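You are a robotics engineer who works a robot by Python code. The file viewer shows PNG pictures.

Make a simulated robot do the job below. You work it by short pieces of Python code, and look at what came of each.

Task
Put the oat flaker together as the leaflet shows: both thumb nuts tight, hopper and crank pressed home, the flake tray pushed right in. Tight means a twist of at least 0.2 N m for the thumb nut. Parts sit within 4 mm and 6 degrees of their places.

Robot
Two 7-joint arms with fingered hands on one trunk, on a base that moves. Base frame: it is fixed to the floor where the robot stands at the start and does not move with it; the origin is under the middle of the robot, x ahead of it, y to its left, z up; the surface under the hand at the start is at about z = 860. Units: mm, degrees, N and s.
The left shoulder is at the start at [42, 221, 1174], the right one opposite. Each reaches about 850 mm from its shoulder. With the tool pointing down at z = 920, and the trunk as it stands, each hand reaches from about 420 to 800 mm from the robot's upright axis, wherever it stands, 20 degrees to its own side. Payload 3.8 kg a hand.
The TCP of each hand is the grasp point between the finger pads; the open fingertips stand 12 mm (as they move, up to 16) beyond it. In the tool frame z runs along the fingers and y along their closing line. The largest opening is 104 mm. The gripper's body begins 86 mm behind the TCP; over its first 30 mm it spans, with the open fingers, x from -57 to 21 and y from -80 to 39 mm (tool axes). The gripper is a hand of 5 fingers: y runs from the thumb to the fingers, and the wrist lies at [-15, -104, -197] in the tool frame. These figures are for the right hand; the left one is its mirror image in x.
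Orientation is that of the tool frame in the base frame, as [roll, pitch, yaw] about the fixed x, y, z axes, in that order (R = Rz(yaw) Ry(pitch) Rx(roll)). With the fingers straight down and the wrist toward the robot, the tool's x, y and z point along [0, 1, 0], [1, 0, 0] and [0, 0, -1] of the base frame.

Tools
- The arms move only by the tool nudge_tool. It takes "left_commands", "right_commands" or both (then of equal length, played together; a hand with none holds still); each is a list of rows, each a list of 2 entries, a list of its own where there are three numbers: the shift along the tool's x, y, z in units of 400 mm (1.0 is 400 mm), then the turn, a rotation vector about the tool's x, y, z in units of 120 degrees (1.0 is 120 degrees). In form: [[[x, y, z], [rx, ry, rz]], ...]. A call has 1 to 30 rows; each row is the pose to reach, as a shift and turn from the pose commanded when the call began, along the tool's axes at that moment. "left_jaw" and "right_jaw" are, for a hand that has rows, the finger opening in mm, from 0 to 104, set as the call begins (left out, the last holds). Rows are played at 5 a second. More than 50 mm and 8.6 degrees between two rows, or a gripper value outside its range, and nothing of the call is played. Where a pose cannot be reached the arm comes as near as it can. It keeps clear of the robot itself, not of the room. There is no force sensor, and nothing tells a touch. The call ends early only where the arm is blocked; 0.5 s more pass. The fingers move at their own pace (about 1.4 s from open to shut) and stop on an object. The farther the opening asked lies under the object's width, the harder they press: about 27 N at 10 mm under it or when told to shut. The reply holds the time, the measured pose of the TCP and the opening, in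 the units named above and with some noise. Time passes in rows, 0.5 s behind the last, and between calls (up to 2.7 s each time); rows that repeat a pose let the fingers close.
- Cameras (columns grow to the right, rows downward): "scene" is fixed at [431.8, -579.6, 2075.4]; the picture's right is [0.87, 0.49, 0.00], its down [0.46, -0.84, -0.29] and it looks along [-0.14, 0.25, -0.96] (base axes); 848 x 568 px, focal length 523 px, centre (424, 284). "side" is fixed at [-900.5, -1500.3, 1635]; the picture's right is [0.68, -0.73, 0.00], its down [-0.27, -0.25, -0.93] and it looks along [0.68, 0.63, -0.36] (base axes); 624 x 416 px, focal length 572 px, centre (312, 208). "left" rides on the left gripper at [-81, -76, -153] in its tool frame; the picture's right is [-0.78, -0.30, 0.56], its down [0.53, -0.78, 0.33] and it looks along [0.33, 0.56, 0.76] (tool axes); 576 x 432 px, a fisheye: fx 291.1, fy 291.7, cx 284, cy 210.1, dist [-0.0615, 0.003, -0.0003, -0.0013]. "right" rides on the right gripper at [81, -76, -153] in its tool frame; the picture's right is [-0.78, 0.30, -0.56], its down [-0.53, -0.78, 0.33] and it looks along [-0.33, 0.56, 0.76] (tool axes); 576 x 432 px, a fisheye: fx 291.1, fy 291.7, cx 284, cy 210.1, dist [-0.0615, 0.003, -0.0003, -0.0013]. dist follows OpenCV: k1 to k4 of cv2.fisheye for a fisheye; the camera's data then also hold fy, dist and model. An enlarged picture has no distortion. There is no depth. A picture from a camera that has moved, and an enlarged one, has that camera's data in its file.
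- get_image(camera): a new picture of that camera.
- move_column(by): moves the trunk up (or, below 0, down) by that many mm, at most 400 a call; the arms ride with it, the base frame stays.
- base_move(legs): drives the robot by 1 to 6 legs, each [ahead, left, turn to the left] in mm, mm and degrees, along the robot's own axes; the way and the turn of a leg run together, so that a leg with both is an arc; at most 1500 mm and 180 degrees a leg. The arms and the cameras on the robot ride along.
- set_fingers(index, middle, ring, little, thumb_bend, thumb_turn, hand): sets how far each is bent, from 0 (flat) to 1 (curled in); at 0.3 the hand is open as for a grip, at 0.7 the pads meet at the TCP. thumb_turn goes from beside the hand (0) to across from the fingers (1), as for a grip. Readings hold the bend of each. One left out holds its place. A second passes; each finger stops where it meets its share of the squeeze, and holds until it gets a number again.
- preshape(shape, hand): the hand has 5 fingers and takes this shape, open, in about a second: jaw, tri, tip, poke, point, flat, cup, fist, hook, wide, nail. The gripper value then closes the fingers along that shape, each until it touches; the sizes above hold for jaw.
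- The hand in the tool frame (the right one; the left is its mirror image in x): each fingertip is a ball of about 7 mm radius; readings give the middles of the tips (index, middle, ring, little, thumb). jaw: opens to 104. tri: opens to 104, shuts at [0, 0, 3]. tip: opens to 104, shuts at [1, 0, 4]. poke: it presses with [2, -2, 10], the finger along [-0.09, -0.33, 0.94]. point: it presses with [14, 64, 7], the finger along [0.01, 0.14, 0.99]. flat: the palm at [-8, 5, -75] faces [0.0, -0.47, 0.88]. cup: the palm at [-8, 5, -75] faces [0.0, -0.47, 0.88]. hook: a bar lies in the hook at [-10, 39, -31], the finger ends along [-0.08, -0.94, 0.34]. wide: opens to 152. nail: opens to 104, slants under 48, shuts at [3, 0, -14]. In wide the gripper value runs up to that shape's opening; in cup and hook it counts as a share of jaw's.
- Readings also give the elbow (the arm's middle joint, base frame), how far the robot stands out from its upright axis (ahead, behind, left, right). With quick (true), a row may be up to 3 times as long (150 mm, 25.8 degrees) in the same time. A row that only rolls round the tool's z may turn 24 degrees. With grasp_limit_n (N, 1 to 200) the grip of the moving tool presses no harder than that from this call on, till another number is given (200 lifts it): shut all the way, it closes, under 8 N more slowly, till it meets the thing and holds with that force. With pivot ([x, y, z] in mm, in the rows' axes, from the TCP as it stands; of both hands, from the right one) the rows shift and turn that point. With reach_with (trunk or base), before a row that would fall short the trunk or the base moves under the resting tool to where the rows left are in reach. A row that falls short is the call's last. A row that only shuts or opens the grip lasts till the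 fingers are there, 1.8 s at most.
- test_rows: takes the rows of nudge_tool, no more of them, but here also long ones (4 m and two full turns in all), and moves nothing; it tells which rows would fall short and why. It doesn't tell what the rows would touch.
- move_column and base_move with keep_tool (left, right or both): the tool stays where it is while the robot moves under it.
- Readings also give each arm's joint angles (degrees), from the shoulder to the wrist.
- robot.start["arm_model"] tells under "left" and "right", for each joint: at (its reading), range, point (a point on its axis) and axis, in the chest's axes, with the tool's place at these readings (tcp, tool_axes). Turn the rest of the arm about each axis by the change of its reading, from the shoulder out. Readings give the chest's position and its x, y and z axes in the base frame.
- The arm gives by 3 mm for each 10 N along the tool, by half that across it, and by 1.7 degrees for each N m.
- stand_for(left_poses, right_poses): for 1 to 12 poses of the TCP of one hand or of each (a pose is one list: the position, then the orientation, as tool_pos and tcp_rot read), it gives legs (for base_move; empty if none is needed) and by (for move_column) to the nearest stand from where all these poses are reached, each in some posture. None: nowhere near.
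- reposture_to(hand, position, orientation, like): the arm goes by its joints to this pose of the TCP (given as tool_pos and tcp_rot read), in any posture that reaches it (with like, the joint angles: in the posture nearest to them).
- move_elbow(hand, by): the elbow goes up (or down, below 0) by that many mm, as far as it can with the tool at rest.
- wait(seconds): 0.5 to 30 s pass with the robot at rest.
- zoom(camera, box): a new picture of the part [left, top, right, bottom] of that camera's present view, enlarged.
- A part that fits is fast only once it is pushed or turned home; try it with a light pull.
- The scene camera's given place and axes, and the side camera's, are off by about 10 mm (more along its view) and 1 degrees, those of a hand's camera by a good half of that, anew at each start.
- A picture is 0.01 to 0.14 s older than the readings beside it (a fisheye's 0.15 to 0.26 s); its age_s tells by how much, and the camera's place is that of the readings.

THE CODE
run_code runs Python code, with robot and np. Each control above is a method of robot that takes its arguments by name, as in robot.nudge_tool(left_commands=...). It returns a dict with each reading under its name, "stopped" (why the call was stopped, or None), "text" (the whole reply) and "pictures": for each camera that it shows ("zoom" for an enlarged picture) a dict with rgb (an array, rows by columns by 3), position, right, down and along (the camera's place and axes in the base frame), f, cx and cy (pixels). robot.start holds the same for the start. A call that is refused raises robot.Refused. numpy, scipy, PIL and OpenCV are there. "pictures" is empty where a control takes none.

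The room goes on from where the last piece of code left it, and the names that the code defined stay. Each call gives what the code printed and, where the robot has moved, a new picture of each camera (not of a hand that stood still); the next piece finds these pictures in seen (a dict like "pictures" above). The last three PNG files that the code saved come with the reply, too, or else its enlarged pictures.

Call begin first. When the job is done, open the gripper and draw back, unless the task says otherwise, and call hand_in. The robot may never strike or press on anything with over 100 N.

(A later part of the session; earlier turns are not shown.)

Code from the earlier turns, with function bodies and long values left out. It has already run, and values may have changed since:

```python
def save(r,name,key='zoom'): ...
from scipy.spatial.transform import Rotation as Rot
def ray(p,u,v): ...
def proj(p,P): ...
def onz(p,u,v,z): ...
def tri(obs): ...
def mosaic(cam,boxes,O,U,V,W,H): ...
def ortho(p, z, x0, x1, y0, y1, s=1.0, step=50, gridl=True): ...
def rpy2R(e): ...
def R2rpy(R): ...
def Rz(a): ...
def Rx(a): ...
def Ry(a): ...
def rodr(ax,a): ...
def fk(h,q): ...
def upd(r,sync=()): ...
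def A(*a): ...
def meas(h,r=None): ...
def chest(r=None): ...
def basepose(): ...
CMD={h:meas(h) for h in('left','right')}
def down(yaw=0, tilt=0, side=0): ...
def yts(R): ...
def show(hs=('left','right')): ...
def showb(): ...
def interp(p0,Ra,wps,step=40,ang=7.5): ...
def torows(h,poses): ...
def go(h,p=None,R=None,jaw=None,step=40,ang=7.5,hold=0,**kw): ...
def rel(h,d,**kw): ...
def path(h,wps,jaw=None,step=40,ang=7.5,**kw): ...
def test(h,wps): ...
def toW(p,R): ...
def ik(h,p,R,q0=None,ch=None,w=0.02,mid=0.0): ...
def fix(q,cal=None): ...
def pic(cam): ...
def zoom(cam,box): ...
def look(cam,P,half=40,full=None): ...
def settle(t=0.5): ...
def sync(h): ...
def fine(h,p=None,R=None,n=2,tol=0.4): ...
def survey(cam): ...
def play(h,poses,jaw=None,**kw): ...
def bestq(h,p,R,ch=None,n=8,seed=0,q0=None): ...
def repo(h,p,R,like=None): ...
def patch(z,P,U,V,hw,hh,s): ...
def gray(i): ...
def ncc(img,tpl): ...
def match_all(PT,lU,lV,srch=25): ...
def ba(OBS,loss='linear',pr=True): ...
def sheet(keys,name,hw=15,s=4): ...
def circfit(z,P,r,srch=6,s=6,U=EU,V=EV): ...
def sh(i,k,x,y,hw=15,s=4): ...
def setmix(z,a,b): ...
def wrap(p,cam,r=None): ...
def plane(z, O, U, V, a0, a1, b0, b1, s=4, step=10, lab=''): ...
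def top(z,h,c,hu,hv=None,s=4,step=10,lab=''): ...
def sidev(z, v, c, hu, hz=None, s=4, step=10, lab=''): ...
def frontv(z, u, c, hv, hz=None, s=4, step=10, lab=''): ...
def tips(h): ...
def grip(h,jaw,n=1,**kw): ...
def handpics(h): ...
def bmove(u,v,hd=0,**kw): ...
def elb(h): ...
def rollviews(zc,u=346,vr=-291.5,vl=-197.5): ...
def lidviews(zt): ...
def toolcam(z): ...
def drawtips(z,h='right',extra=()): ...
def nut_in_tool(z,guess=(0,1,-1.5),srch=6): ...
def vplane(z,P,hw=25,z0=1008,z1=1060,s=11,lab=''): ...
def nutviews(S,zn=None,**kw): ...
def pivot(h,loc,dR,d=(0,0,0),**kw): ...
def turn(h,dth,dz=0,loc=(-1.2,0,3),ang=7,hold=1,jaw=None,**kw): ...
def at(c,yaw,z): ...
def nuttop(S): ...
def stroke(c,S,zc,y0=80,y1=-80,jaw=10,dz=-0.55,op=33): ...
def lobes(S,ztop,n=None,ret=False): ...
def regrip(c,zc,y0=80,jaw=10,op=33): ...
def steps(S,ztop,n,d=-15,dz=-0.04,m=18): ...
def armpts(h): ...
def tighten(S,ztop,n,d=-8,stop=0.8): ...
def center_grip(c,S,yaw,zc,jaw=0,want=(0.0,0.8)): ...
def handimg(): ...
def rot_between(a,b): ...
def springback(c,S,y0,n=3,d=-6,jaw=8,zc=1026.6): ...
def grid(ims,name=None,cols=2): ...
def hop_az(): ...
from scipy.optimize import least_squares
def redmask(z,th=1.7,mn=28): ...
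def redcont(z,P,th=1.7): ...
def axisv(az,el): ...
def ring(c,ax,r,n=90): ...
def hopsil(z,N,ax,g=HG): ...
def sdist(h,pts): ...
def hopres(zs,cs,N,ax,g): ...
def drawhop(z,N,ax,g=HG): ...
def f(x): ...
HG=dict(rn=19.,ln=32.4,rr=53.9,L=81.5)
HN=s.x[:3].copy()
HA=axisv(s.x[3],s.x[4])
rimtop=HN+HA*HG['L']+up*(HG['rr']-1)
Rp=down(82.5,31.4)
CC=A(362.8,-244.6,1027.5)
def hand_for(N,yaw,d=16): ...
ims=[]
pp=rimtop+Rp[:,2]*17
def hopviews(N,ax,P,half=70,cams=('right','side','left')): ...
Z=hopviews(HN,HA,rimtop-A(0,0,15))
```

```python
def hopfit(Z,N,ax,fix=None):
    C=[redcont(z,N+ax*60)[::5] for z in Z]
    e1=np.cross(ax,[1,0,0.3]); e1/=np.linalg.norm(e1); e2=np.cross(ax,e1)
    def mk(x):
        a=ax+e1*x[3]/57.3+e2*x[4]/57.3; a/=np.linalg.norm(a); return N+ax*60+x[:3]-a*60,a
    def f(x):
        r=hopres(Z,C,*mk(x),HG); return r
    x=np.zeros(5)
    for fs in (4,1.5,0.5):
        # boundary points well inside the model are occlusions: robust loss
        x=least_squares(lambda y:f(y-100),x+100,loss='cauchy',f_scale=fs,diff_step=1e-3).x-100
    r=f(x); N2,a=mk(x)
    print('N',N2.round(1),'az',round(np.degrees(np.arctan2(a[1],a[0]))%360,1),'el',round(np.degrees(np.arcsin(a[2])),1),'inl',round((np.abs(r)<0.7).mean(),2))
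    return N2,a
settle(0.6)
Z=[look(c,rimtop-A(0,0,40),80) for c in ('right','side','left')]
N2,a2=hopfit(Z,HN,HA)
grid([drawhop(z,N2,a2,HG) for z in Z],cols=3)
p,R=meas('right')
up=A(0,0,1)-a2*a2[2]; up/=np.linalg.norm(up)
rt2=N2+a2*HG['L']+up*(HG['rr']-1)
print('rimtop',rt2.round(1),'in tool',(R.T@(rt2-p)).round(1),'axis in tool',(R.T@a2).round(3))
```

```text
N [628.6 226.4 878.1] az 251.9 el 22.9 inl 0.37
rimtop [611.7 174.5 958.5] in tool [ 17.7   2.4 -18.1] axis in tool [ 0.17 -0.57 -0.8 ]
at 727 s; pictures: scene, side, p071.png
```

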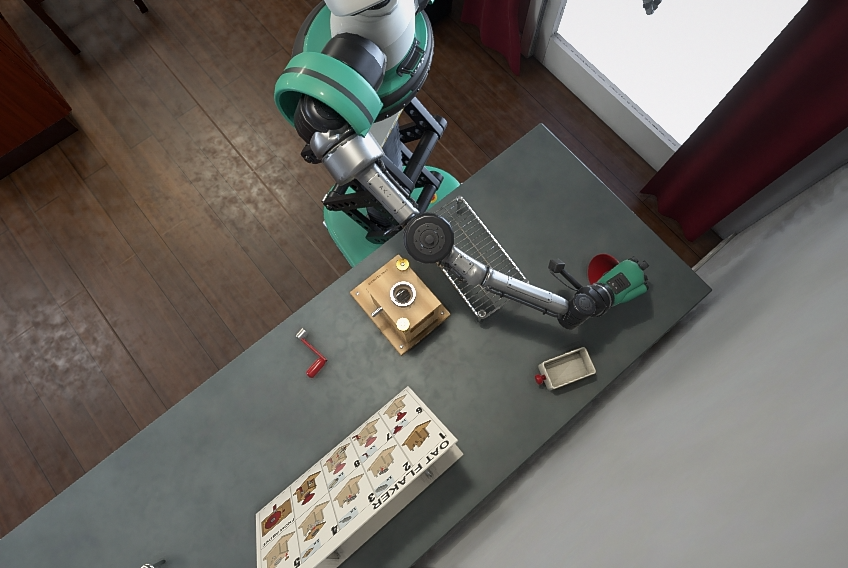

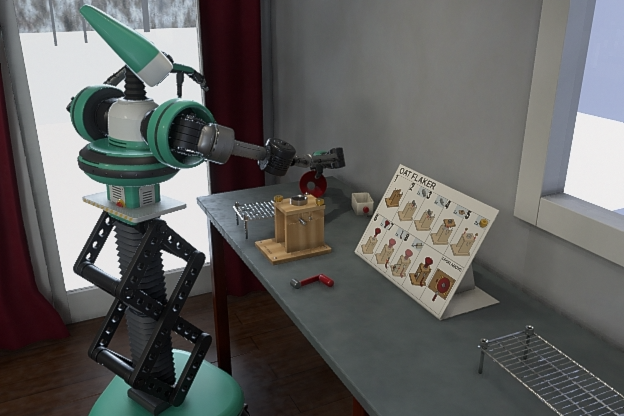

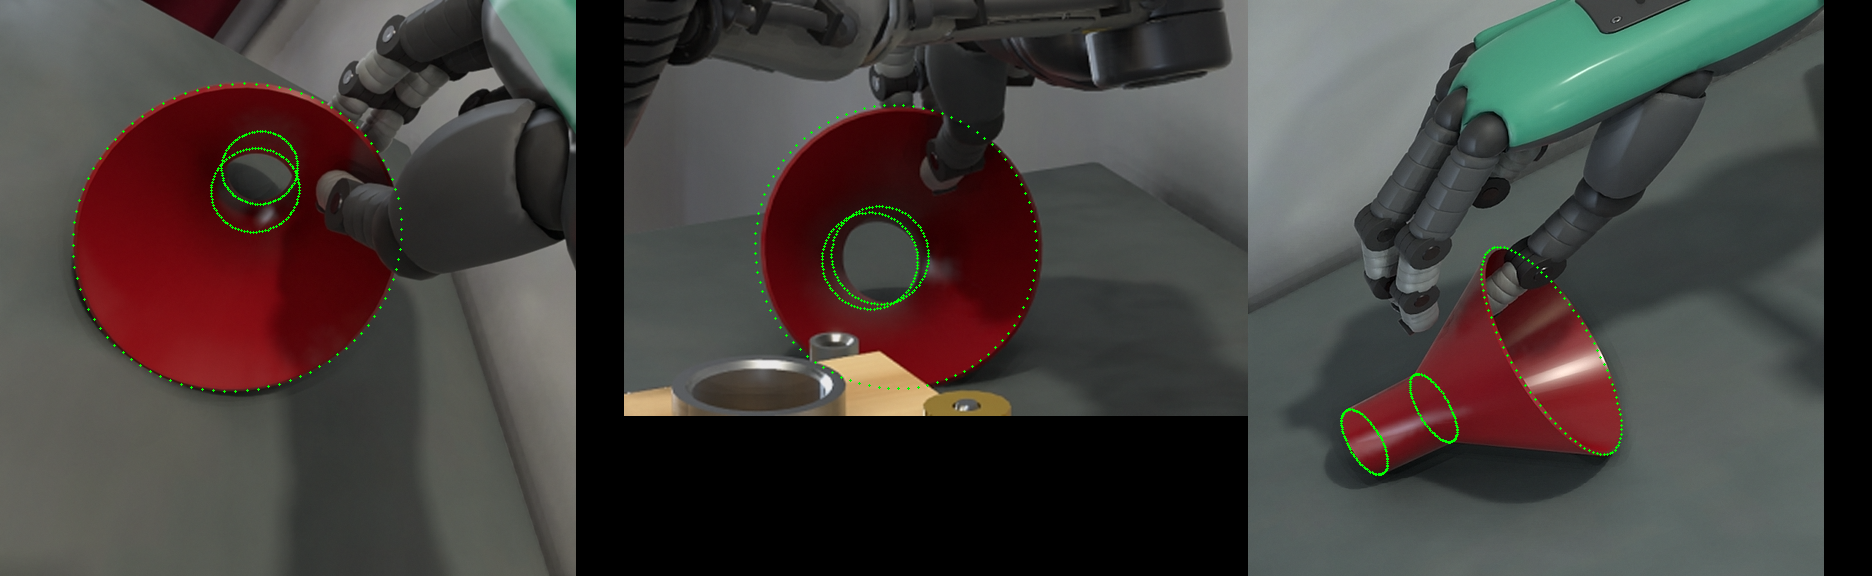

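```python
def hopnow(N,a,cams=('right','side','left'),half=80):
    Z=[look(c,N+a*50,half) for c in cams]; Z=[z for z in Z if z is not None]
    N,a=hopfit(Z,N,a); return N,a,Z
N2,a2,Z=hopnow(N2,a2)
settle(0.5)
N2,a2,Z=hopnow(N2,a2)
grid([drawhop(z,N2,a2,HG) for z in Z],cols=3)
p,R=meas('right')
up=A(0,0,1)-a2*a2[2]; up/=np.linalg.norm(up)
rt2=N2+a2*HG['L']+up*(HG['rr']-1)
print('rimtop',rt2.round(1),'in tool',(R.T@(rt2-p)).round(1),'axis in tool',(R.T@a2).round(3)); tips('right'); showb()
```

```text
N [628.6 226.5 877.9] az 251.9 el 23.0 inl 0.39
N [628.7 226.4 878.1] az 251.8 el 22.8 inl 0.37
rimtop [611.6 174.6 958.5] in tool [ 17.7   2.4 -18. ] axis in tool [ 0.17 -0.57 -0.8 ]
right tri open 14.1 bend [0.64, 0.65, 0.95, 0.96, 0.64, 1.0] tips [[9.0, 14.1, 5.0], [-9.8, 14.2, 4.3], [-25.5, -7.2, -55.6], [-35.8, -8.5, -62.0], [-0.1, -14.8, 2.7]]
base [-59.9  19.8  24.9] chest [ -70.    13.3 1241.8] trunk [-312.0, 144.0] t 727.3
at 727 s; pictures: scene, side, p072.png
```

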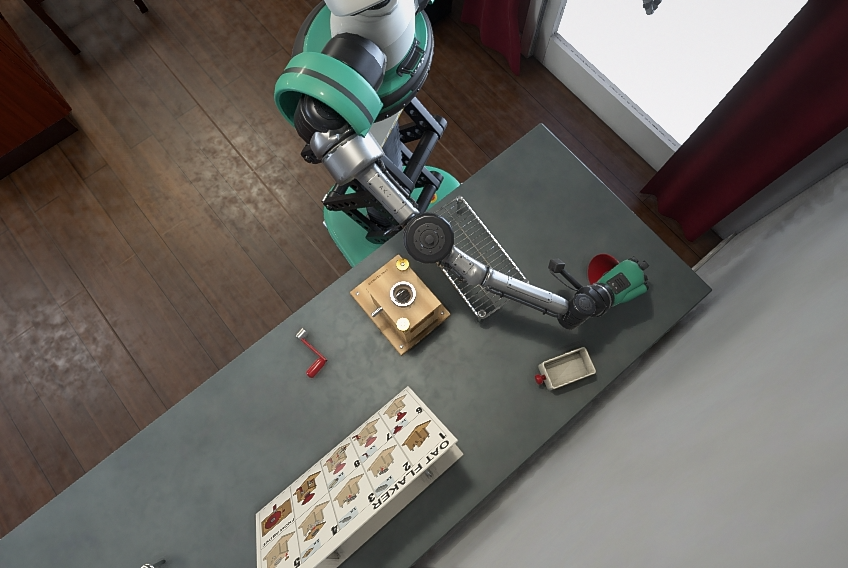

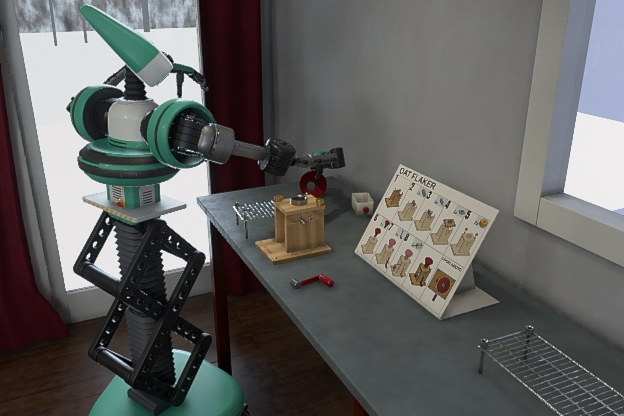

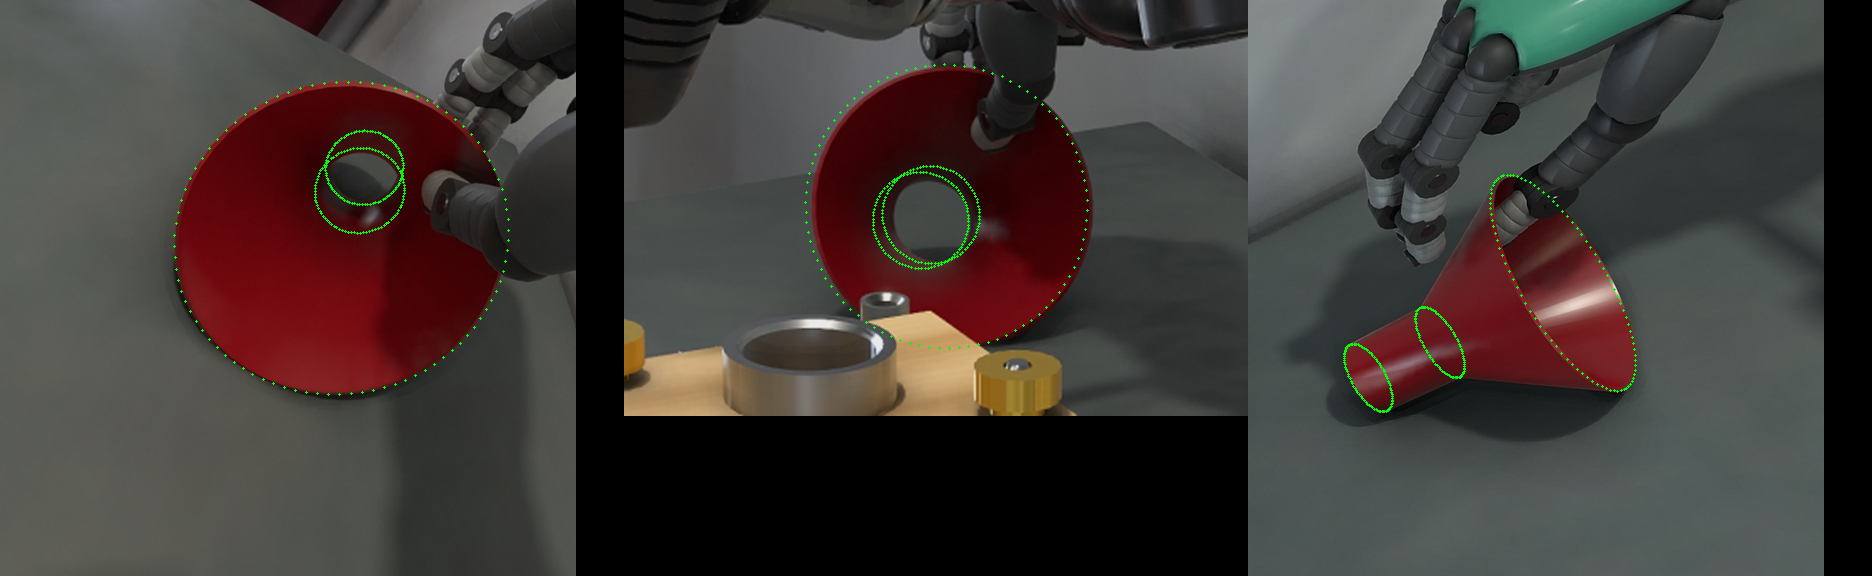

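```python
Rp=down(72,31.6)
err=meas('right')[0]-CMD['right'][0]; print(err)
pp=rt2+A(1,0,-0.5)+Rp[:,2]*18
go('right',pp-0.7*err,Rp,step=6,ang=3,hold=1); show('right')
grip('right',0,n=5); show('right'); tips('right')
N2,a2,Z=hopnow(N2,a2)
grid([drawhop(z,N2,a2,HG) for z in Z],cols=3)
p,R=meas('right')
print('N in tool',(R.T@(N2-p)).round(1),'axis in tool',(R.T@a2).round(3))
```

```text
[-2.2  -2.43 -2.08]
right pos [616.2 183.8 943.9] yts [72.1 31.5 -0.1] open 14.1 err [-1.  -1.4 -0.2] [-0.1 -0.1 -0. ] q [65, 37, -72, 60, 134, -27, -71]
right pos [616.3 184.1 943.9] yts [72.1 31.5 -0.1] open 0.0 err [-0.8 -1.2 -0.2] [-0.1 -0.1 -0. ] q [65, 37, -71, 60, 134, -27, -71]
right tri open 0.0 bend [0.7, 0.71, 1.0, 1.0, 0.69, 1.0] tips [[9.1, 3.3, 4.4], [-8.5, 3.7, 3.5], [-25.2, -6.9, -64.0], [-35.7, -7.6, -68.3], [0.1, -6.6, 1.9]]
N [629.  224.7 874.1] az 252.3 el 25.9 inl 0.37
N in tool [ 0.5 -0.2 81.7] axis in tool [-0.01 -0.54 -0.84]
at 730 s; pictures: scene, right, side, p073.png
```

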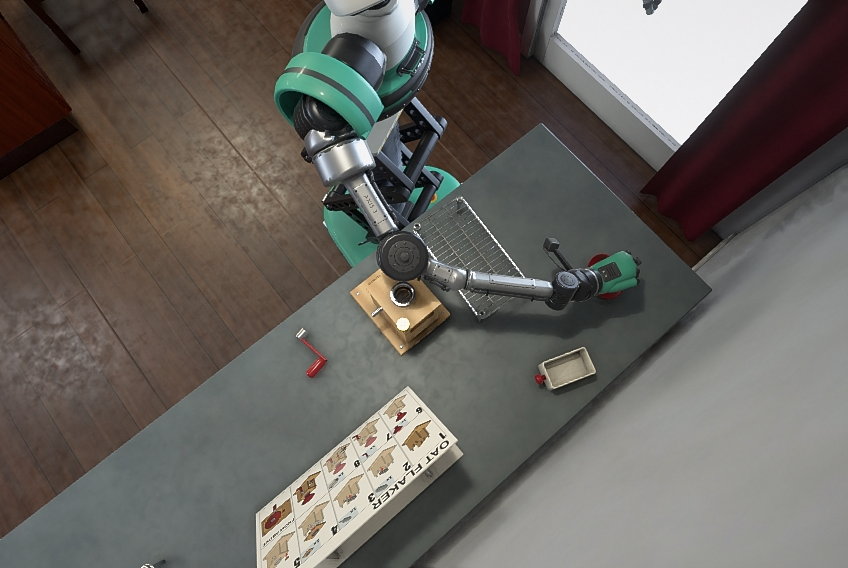

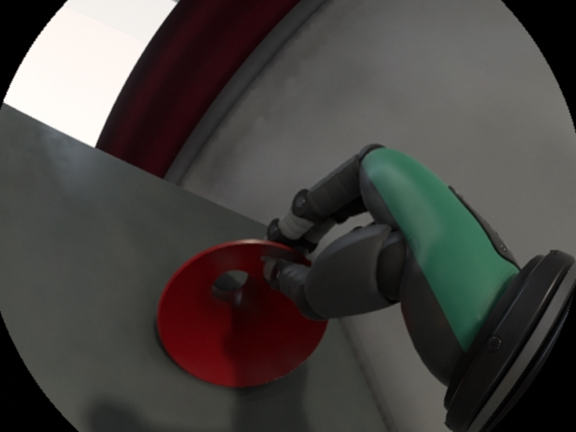

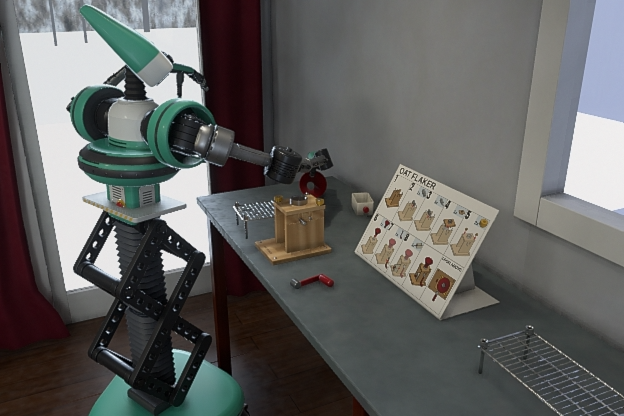

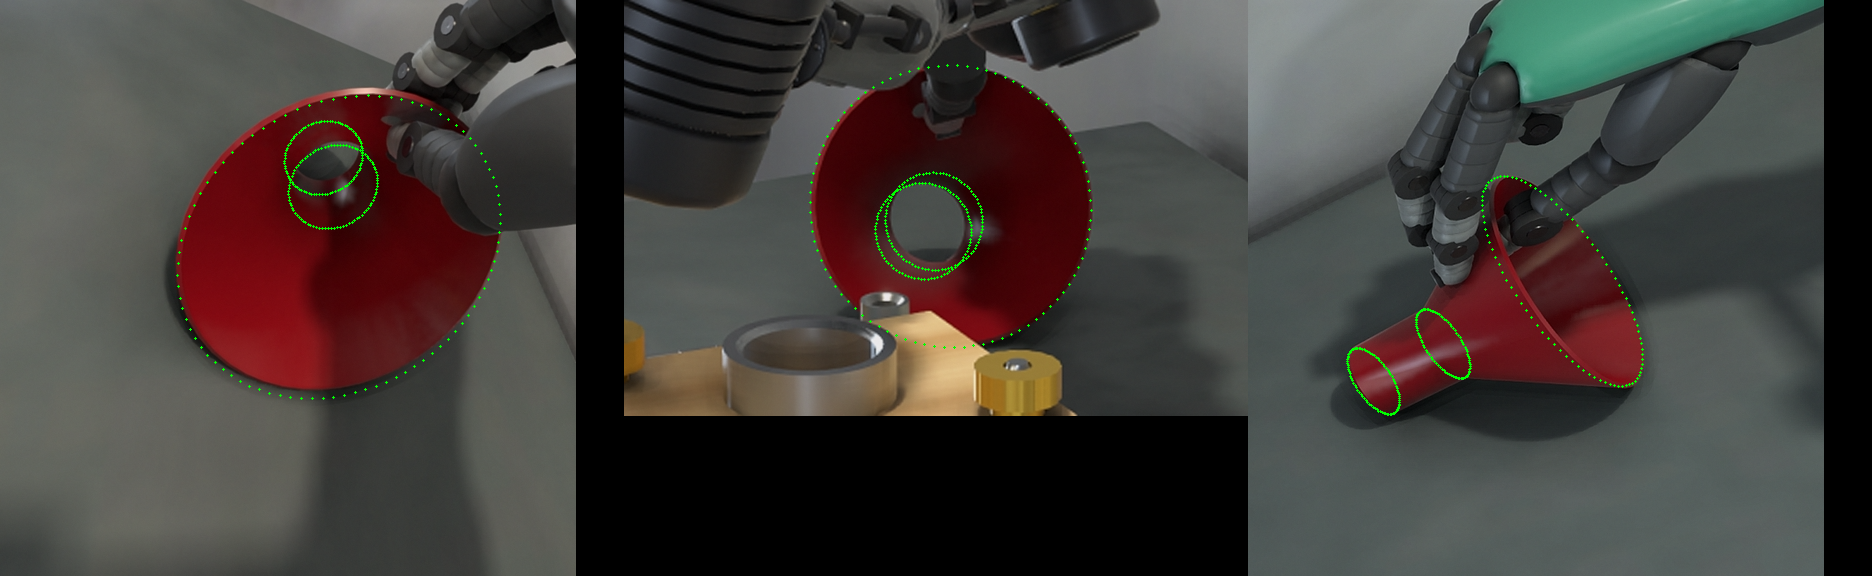

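```python
rel('right',(0,0,15),step=4,hold=1); show('right'); tips('right')
N2,a2,Z=hopnow(N2+A(0,0,15),a2)
grid([drawhop(z,N2,a2,HG) for z in Z],cols=3)
p,R=meas('right')
print('N in tool',(R.T@(N2-p)).round(1),'axis in tool',(R.T@a2).round(3))
```

```text
right pos [616.9 184.6 957.2] yts [72.2 31.6 -0.1] open 0.0 err [-0.2 -0.6 -1.9] [-0.  -0.1  0.1] q [66, 38, -73, 61, 132, -27, -68]
right tri open 0.0 bend [0.7, 0.71, 1.0, 1.0, 0.69, 1.0] tips [[9.0, 2.7, 4.1], [-8.5, 3.7, 3.5], [-23.9, -4.8, -65.8], [-37.1, -6.9, -70.5], [0.1, -6.6, 1.9]]
N [628.2 222.5 887.5] az 252.0 el 28.3 inl 0.34
N in tool [ 1.  -2.9 80. ] axis in tool [ 0.   -0.5  -0.86]
at 732 s; pictures: scene, right, side, p074.png
```

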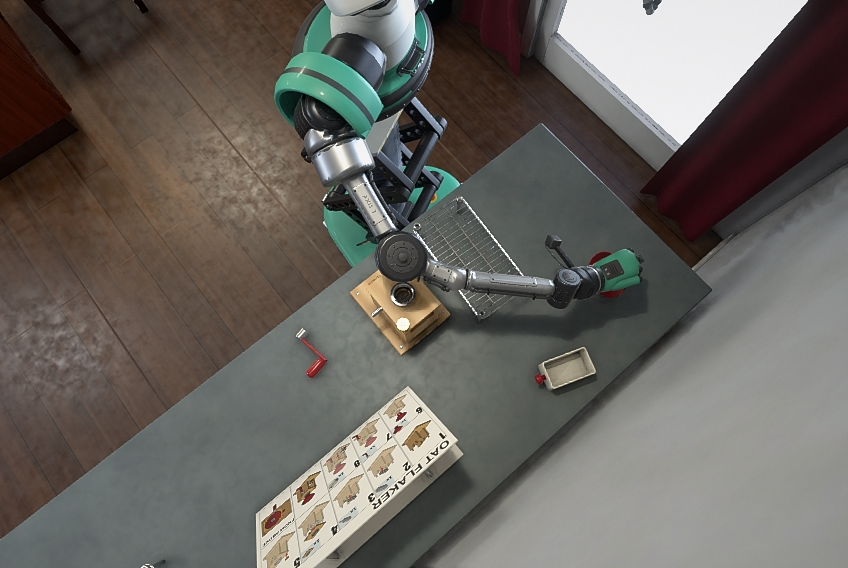

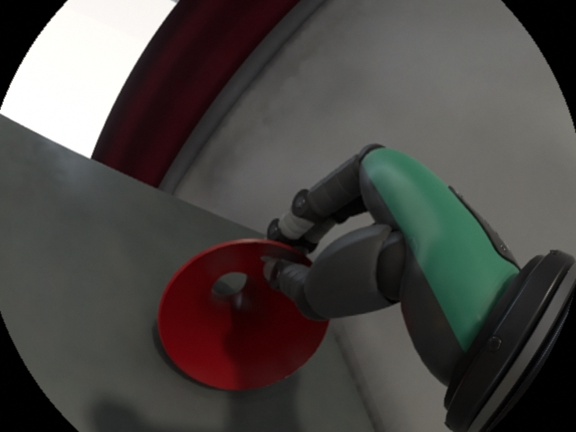

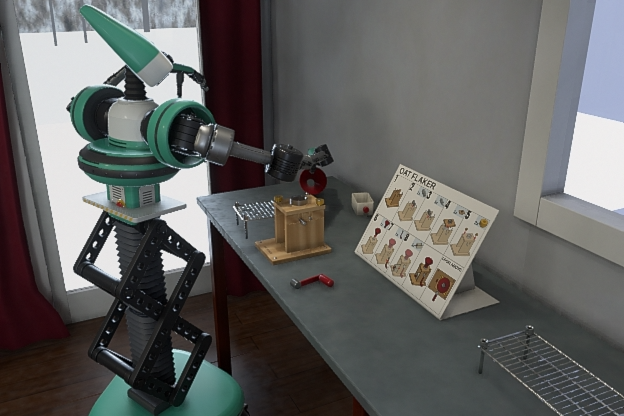

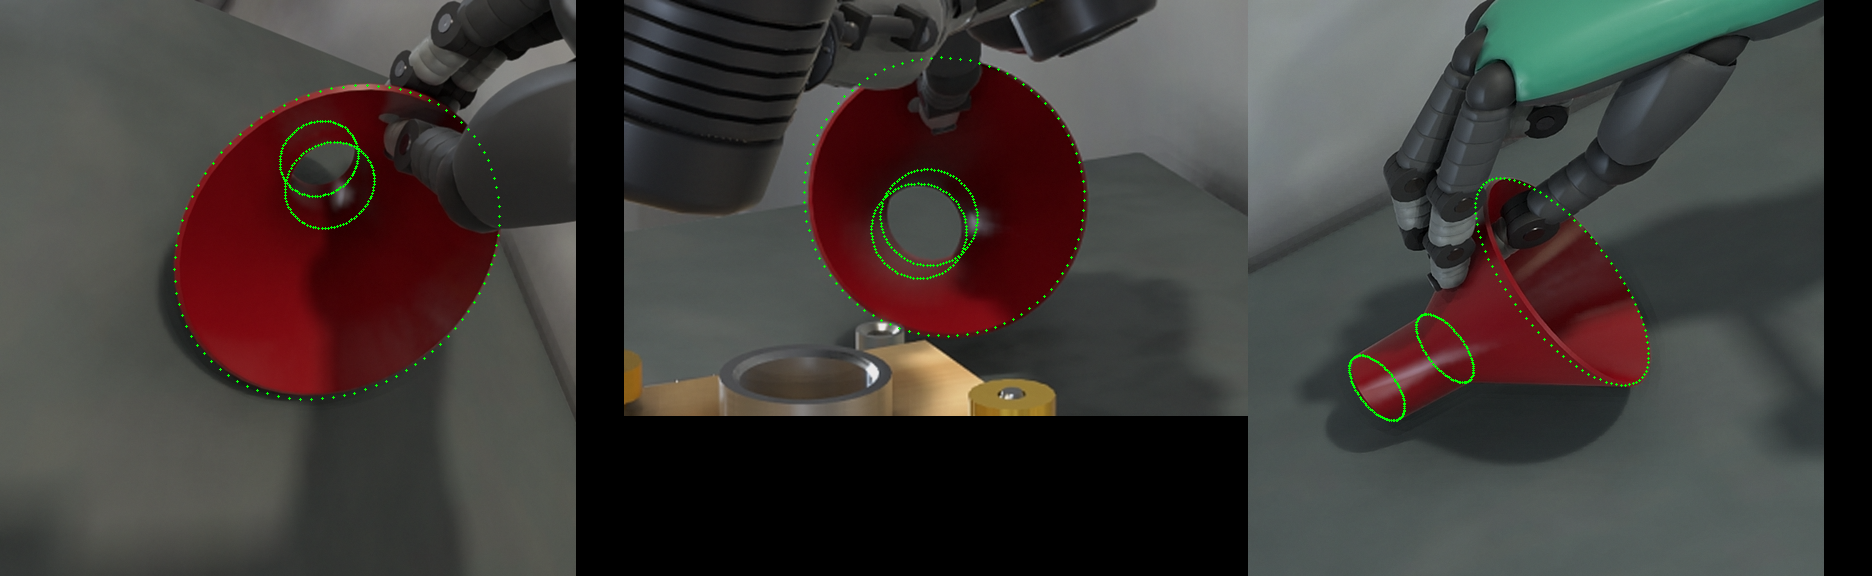

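```python
NT=R.T@(N2-p); AT=R.T@a2
def hopheld(cams=('right','side','left'),half=80,showit=True):
    global NT,AT
    p,R=meas('right'); N,a,Z=hopnow(p+R@NT,R@AT,cams,half)
    NT=R.T@(N-p); AT=R.T@a
    print('N in tool',NT.round(1),'axis in tool',AT.round(3),'ang',round(np.degrees(np.arctan2(-AT[1],-AT[2])),1))
    if showit: grid([drawhop(z,N,a,HG) for z in Z],cols=3 if all(z['cam']!='scene' for z in Z) else 2)
    return N,a
print(test('right',[(A(580,175,985),down(72,5)),(A(530,165,985),down(72,-30))]))
go('right',A(580,175,985),down(72,5),step=10,ang=3); show('right'); print(armpts('right'))
N2,a2=hopheld()
```

```text
every row is in reach
right fingertips at the last pose, as now bent (base frame): [[546.0, -30.0, 979.0], [560.0, -40.0, 979.0], [590.0, -30.0, 1042.0], [600.0, -36.0, 1048.0], [548.0, -42.0, 985.0]]
right pos [579.6 173.2 984.2] yts [71.9  5.   0.1] open 0.0 err [-0.4 -1.8 -0.8] [ 0.   0.1 -0.1] q [92, 36, -101, 68, 110, -40, -24]
[[351.0, -198.0, 1231.0], [433.0, -128.0, 1213.0], [555.0, 54.0, 1171.0]]
N [579.8 180.5 904.9] az 252.4 el 53.1 inl 0.42
N in tool [ 1.9  0.  79.7] axis in tool [-0.   -0.53 -0.85] ang 31.9
at 734 s; pictures: scene, right, side, p075.png
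```

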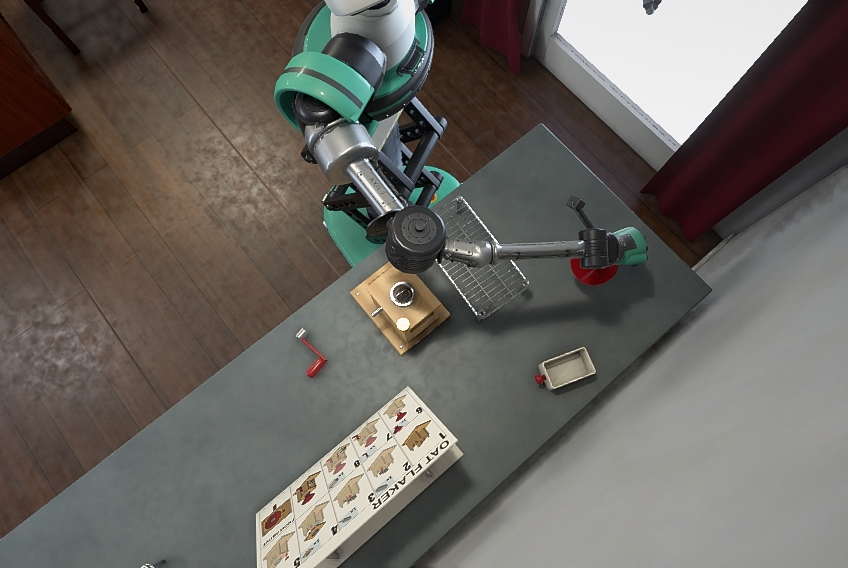

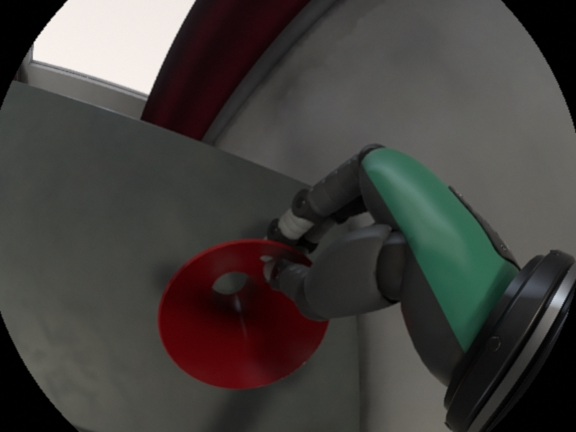

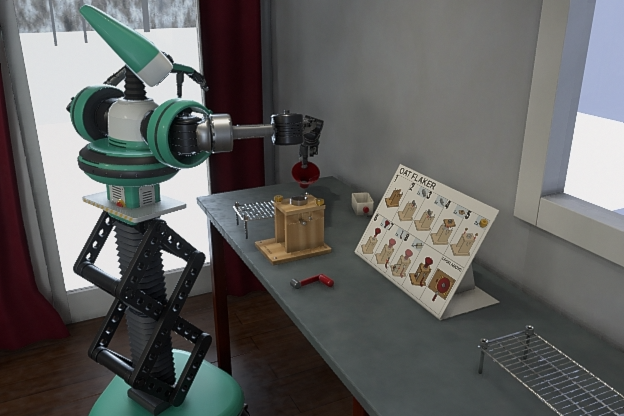

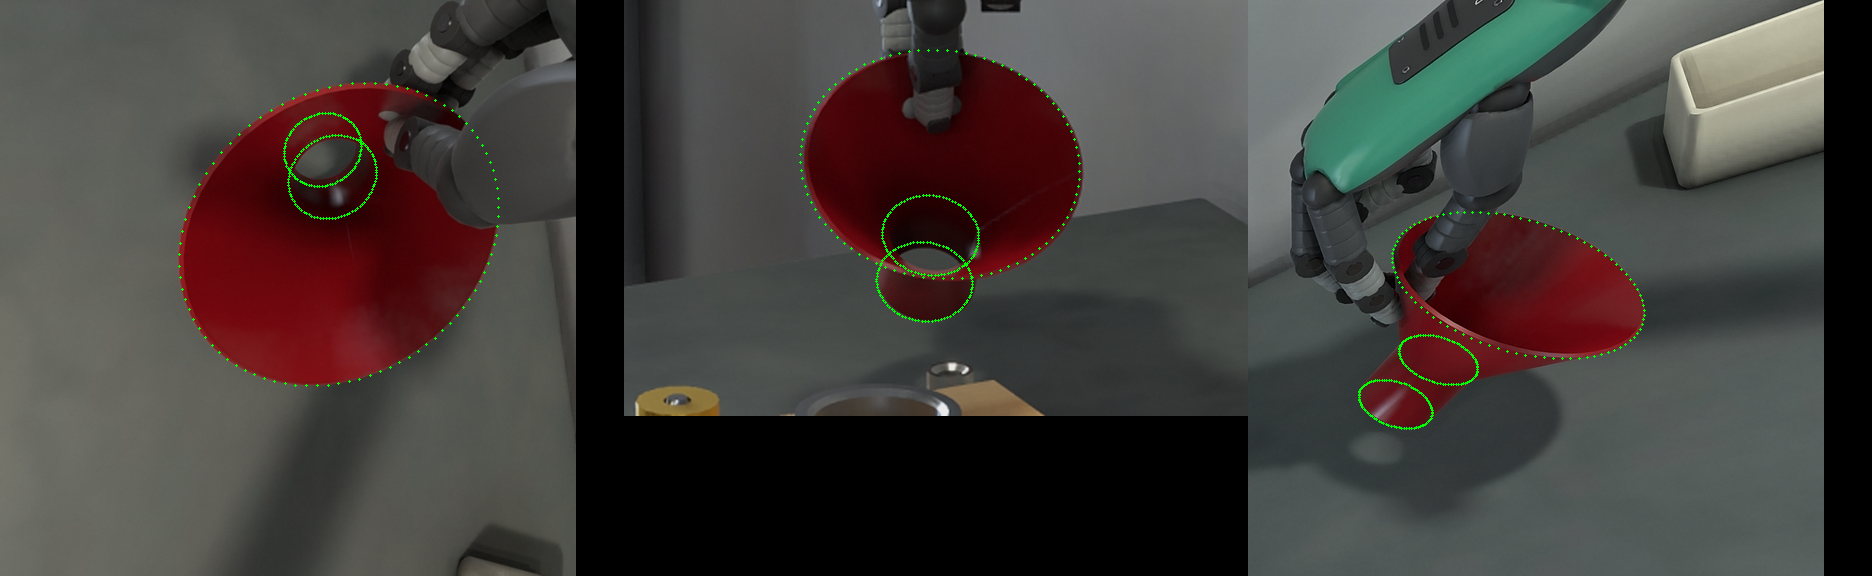

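```python
go('right',A(530,165,985),down(72,-32),step=10,ang=3); show('right'); print(armpts('right')); tips('right')
N2,a2=hopheld()
```

```text
right pos [528.7 163.6 983.4] yts [ 71.8 -32.    0.4] open 0.0 err [-1.3 -1.4 -1.6] [ 0.1  0.3 -0.4] q [98, 11, -111, 42, 110, -76, -18]
[[337.0, -71.0, 1253.0], [421.0, -3.0, 1245.0], [550.0, 176.0, 1207.0]]
right tri open 0.0 bend [0.7, 0.71, 1.0, 1.0, 0.69, 1.0] tips [[9.2, 3.0, 3.2], [-8.5, 3.7, 3.5], [-23.9, -4.8, -65.8], [-37.1, -6.9, -70.5], [-0.1, -6.3, 2.3]]
N [516.2 126.8 915.9] az 225.4 el 88.5 inl 0.32
N in tool [-0.2  2.8 77.9] axis in tool [ 0.02 -0.55 -0.84] ang 33.3
at 737 s; pictures: scene, right, side, p076.png
```

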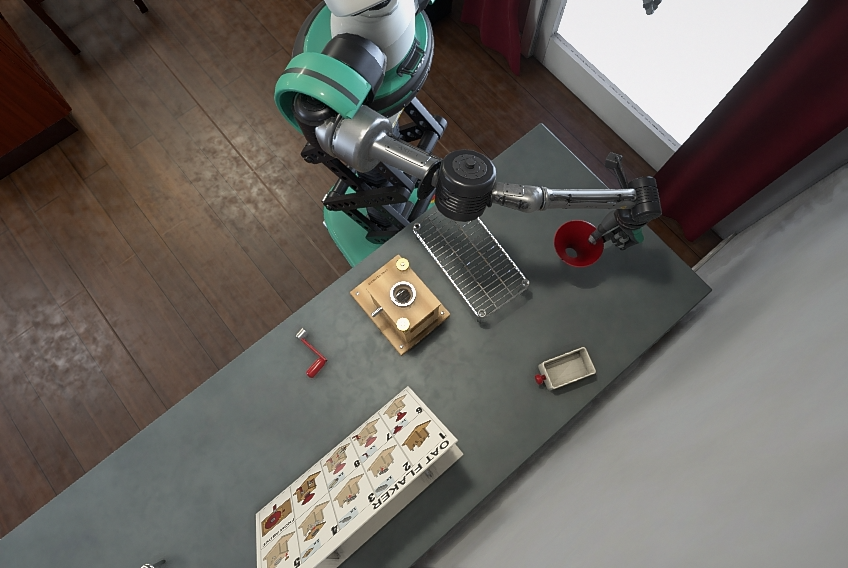

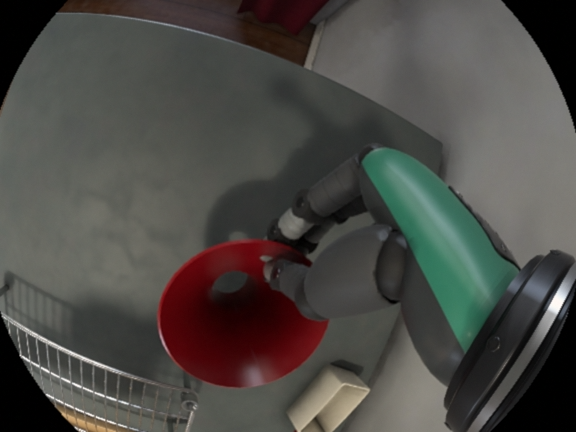

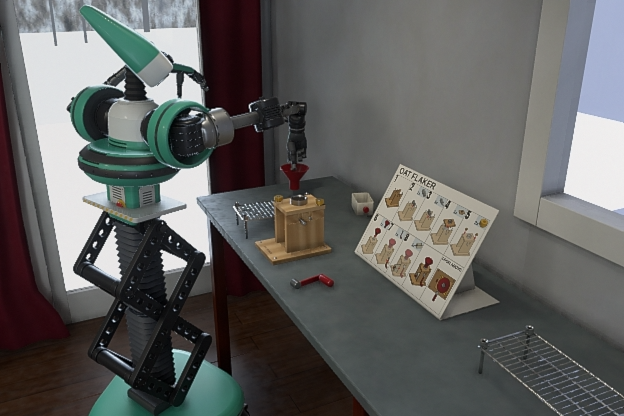

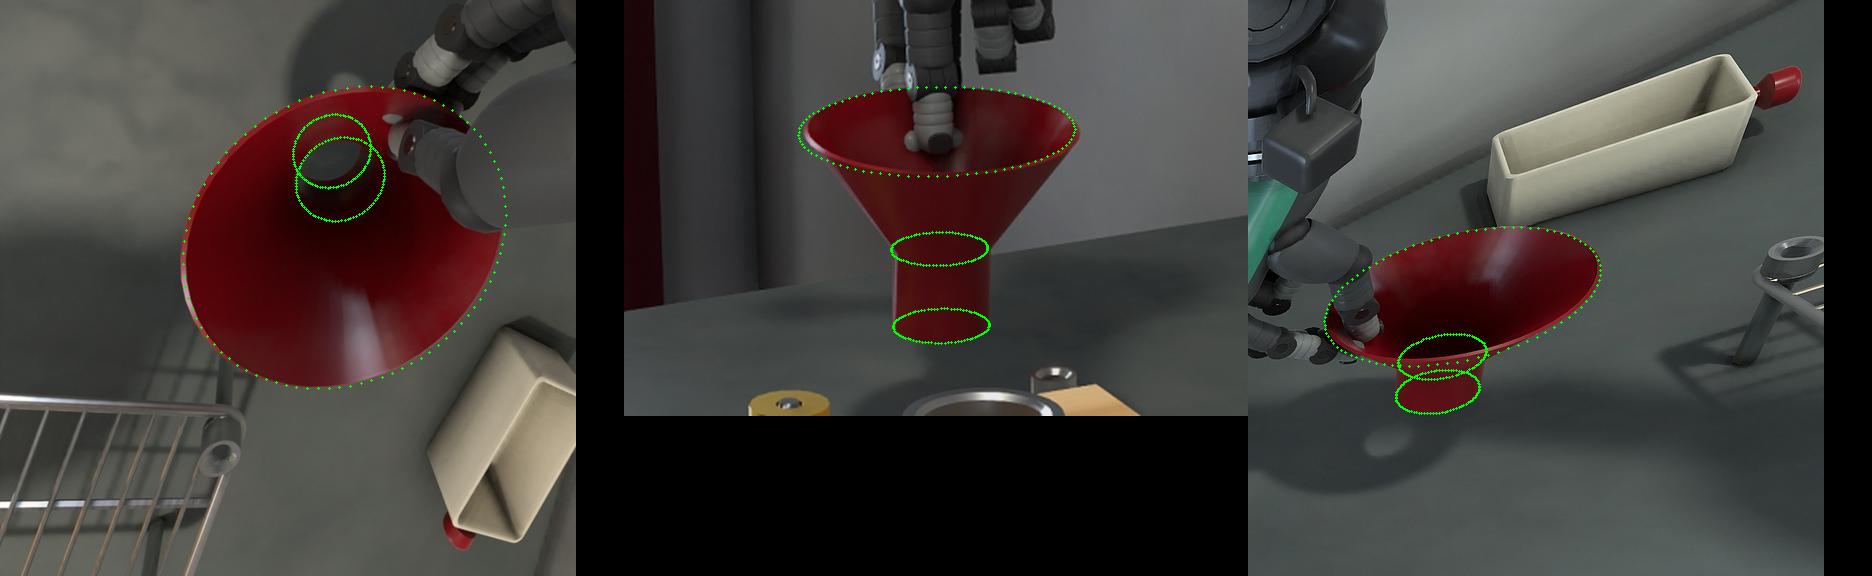

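```python
print(test('right',[(A(500,150,1140),down(80,-33))]))
go('right',A(500,150,1140),down(80,-33),step=20,ang=3); show('right'); print(armpts('right'))
bmove(-150,-100,0); showb(); show('right'); show('left'); print(armpts('right'))
N2,a2=hopheld()
```

```text
every row is in reach
right fingertips at the last pose, as now bent (base frame): [[512.0, -34.0, 1133.0], [527.0, -42.0, 1134.0], [557.0, -25.0, 1196.0], [569.0, -29.0, 1201.0], [516.0, -44.0, 1140.0]]
right pos [ 497.6  150.3 1138.6] yts [ 79.9 -33.    0.4] open 0.0 err [-2.4  0.3 -1.4] [ 0.1  0.3 -0.3] q [114, 16, -108, 53, 115, -89, -20]
[[329.0, -101.0, 1334.0], [405.0, -25.0, 1351.0], [518.0, 167.0, 1362.0]]
base [-149.   -99.4    0.1] chest [-161.9 -100.7 1239.7] trunk [-312.0, 145.0] t 742.7
base [-149.   -99.4    0.1] chest [-161.9 -100.7 1239.7] trunk [-312.0, 145.0] t 742.7
right pos [ 411.8 -215.2 1139.4] yts [ 55.  -33.    0.4] open 0.0 err [0. 0. 0.] [0. 0. 0.] q [114, 16, -108, 53, 115, -89, -20]
left pos [ 286.9  148.1 1244. ] yts [-10.5  14.8  -0.1] open 103.9 err [0. 0. 0.] [0. 0. 0.] q [60, 71, -19, 129, 74, -86, 37]
[[151.0, -373.0, 1333.0], [252.0, -336.0, 1350.0], [435.0, -209.0, 1362.0]]
N [ 385.5 -247.4 1072.6] az 329.9 el 88.3 inl 0.36
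N in tool [ 2.6  1.6 78.7] axis in tool [-0.03 -0.54 -0.84] ang 32.8
at 743 s; pictures: scene, right, left, side, p077.png
```

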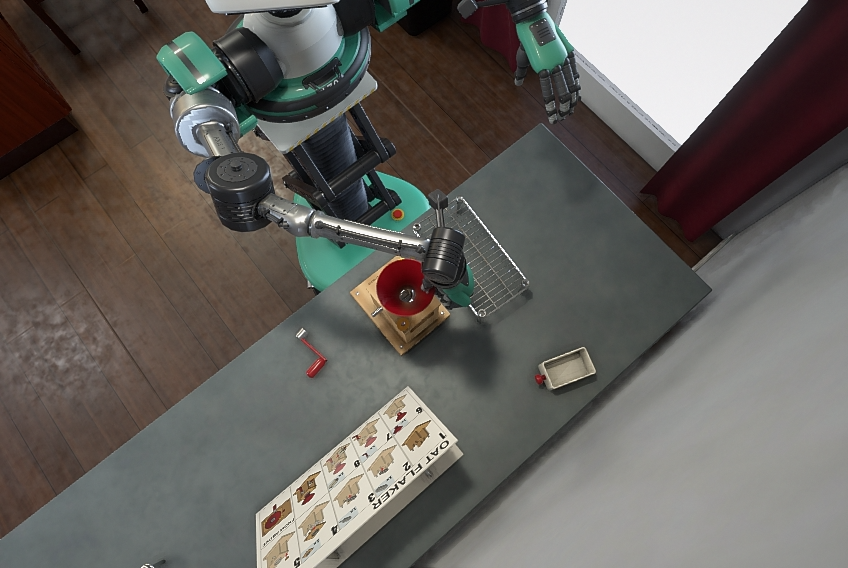

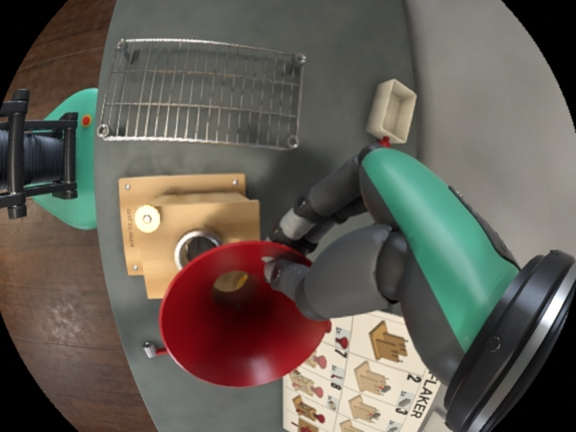

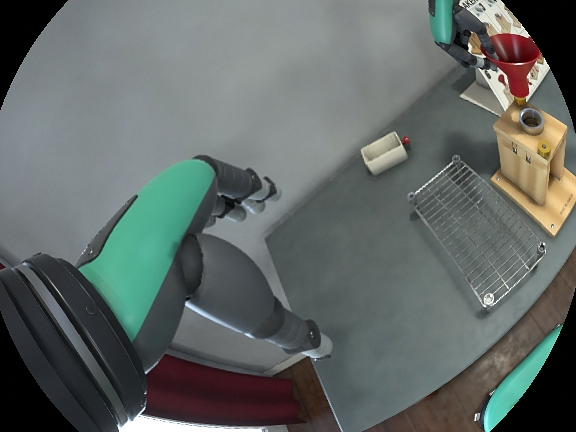

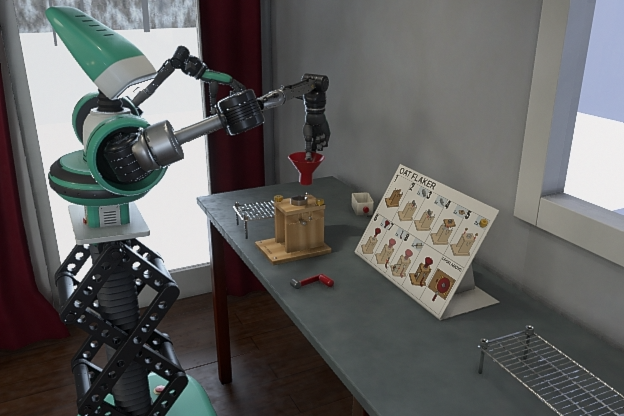

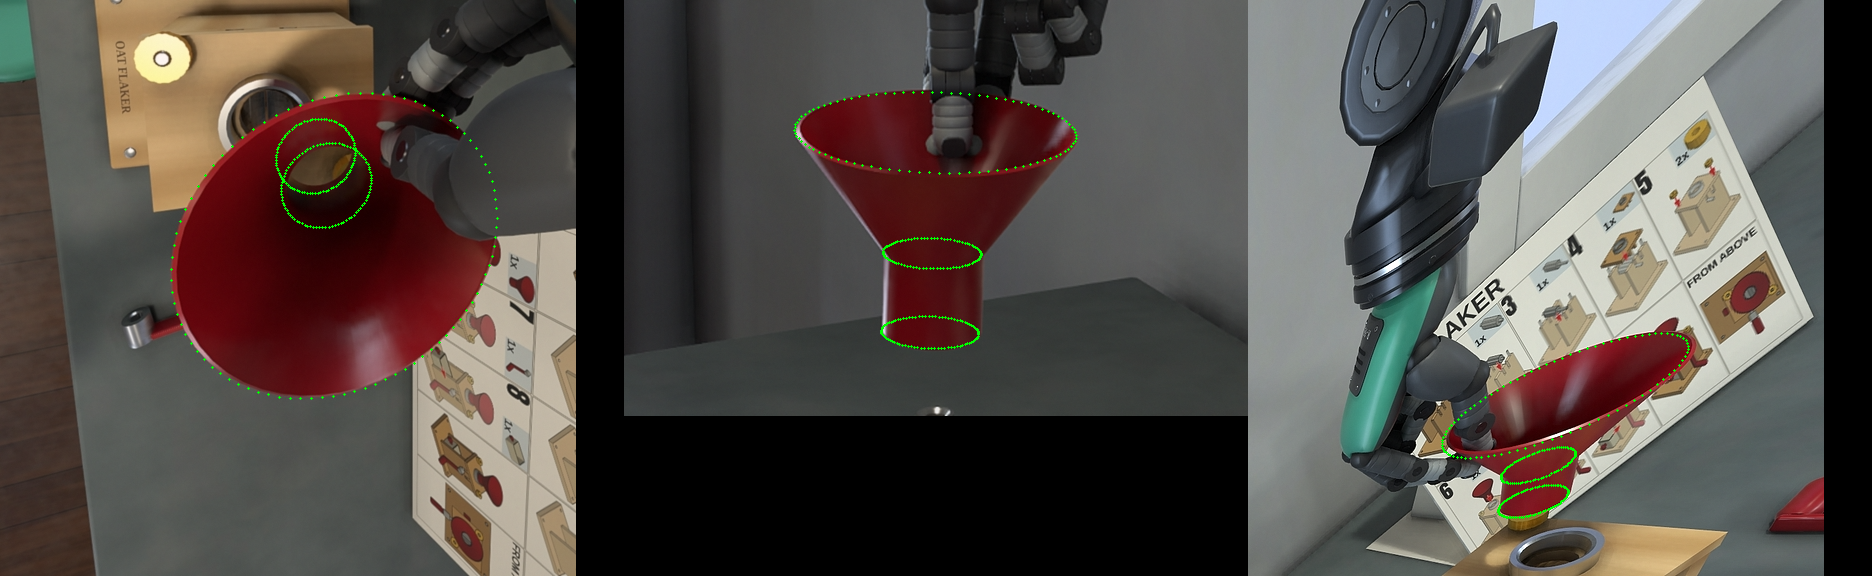

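```python
wl=[(A(280,40,1150),down(-30,30)),(A(270,-80,1060),down(-45,45))]
print(test('left',wl))
path('left',wl); show('left'); print(armpts('left'))
def holdpose(N,yaw):
    # tool pose that puts the held hopper upright with neck end at N
    R=down(yaw,-33); a=R@AT; w=np.cross(a,[0,0,1.]); R=Rot.from_rotvec(w/np.linalg.norm(w)*np.arcsin(np.linalg.norm(w))).as_matrix()@R
    return N-R@NT,R
p,R=holdpose(CC+A(0,0,15),65); print(p,yts(R))
go('right',p+A(0,0,25),R,step=15,ang=3); go('right',p,R,step=8,hold=1); show('right'); settle(0.6)
N2,a2=hopheld(cams=('scene','side','left','right'))
```

```text
left hand would fall short: row 2 (row 2: joint 4 at its end (1 is at the shoulder); short by 151.0 mm and 21.0 degrees; another posture of the arm reaches the last pose; with reach_with the robot looks for a place from which the rows are in reach)
left fingertips at the last pose, as now bent (base frame): [[235.0, -214.0, 1099.0], [251.0, -208.0, 1099.0], [266.0, -199.0, 1103.0], [273.0, -179.0, 1114.0], [206.0, -135.0, 1017.0]]
NOTE ['left hand out of reach, approached as far as the arm can: row 5 (row 5: joint 4 at its end (1 is at the shoulder); short by 38.0 mm and 5.0 degrees)']
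left pos [ 282.4   39.5 1147.7] yts [-30.1  29.9  -0.1] open 103.9 err [0. 0. 0.] [0. 0. 0.] q [30, 77, -18, 144, 54, -47, 39]
[[-64.0, 403.0, 1184.0], [14.0, 332.0, 1211.0], [126.0, 147.0, 1268.0]]
[ 381.06 -207.55 1109.51] [ 64.07 -32.83  -1.71]
right pos [ 380.9 -209.6 1109.8] yts [ 64.2 -33.   -1.7] open 0.0 err [-0.1 -2.1  0.3] [-0.1  0.1  0.1] q [115, 22, -109, 70, 112, -83, -21]
N [ 355.  -244.8 1043.8] az 344.1 el 82.6 inl 0.46
N in tool [10.4 -0.2 78.4] axis in tool [-0.15 -0.52 -0.84] ang 31.8
at 748 s; pictures: scene, right, left, side, p078.png
```

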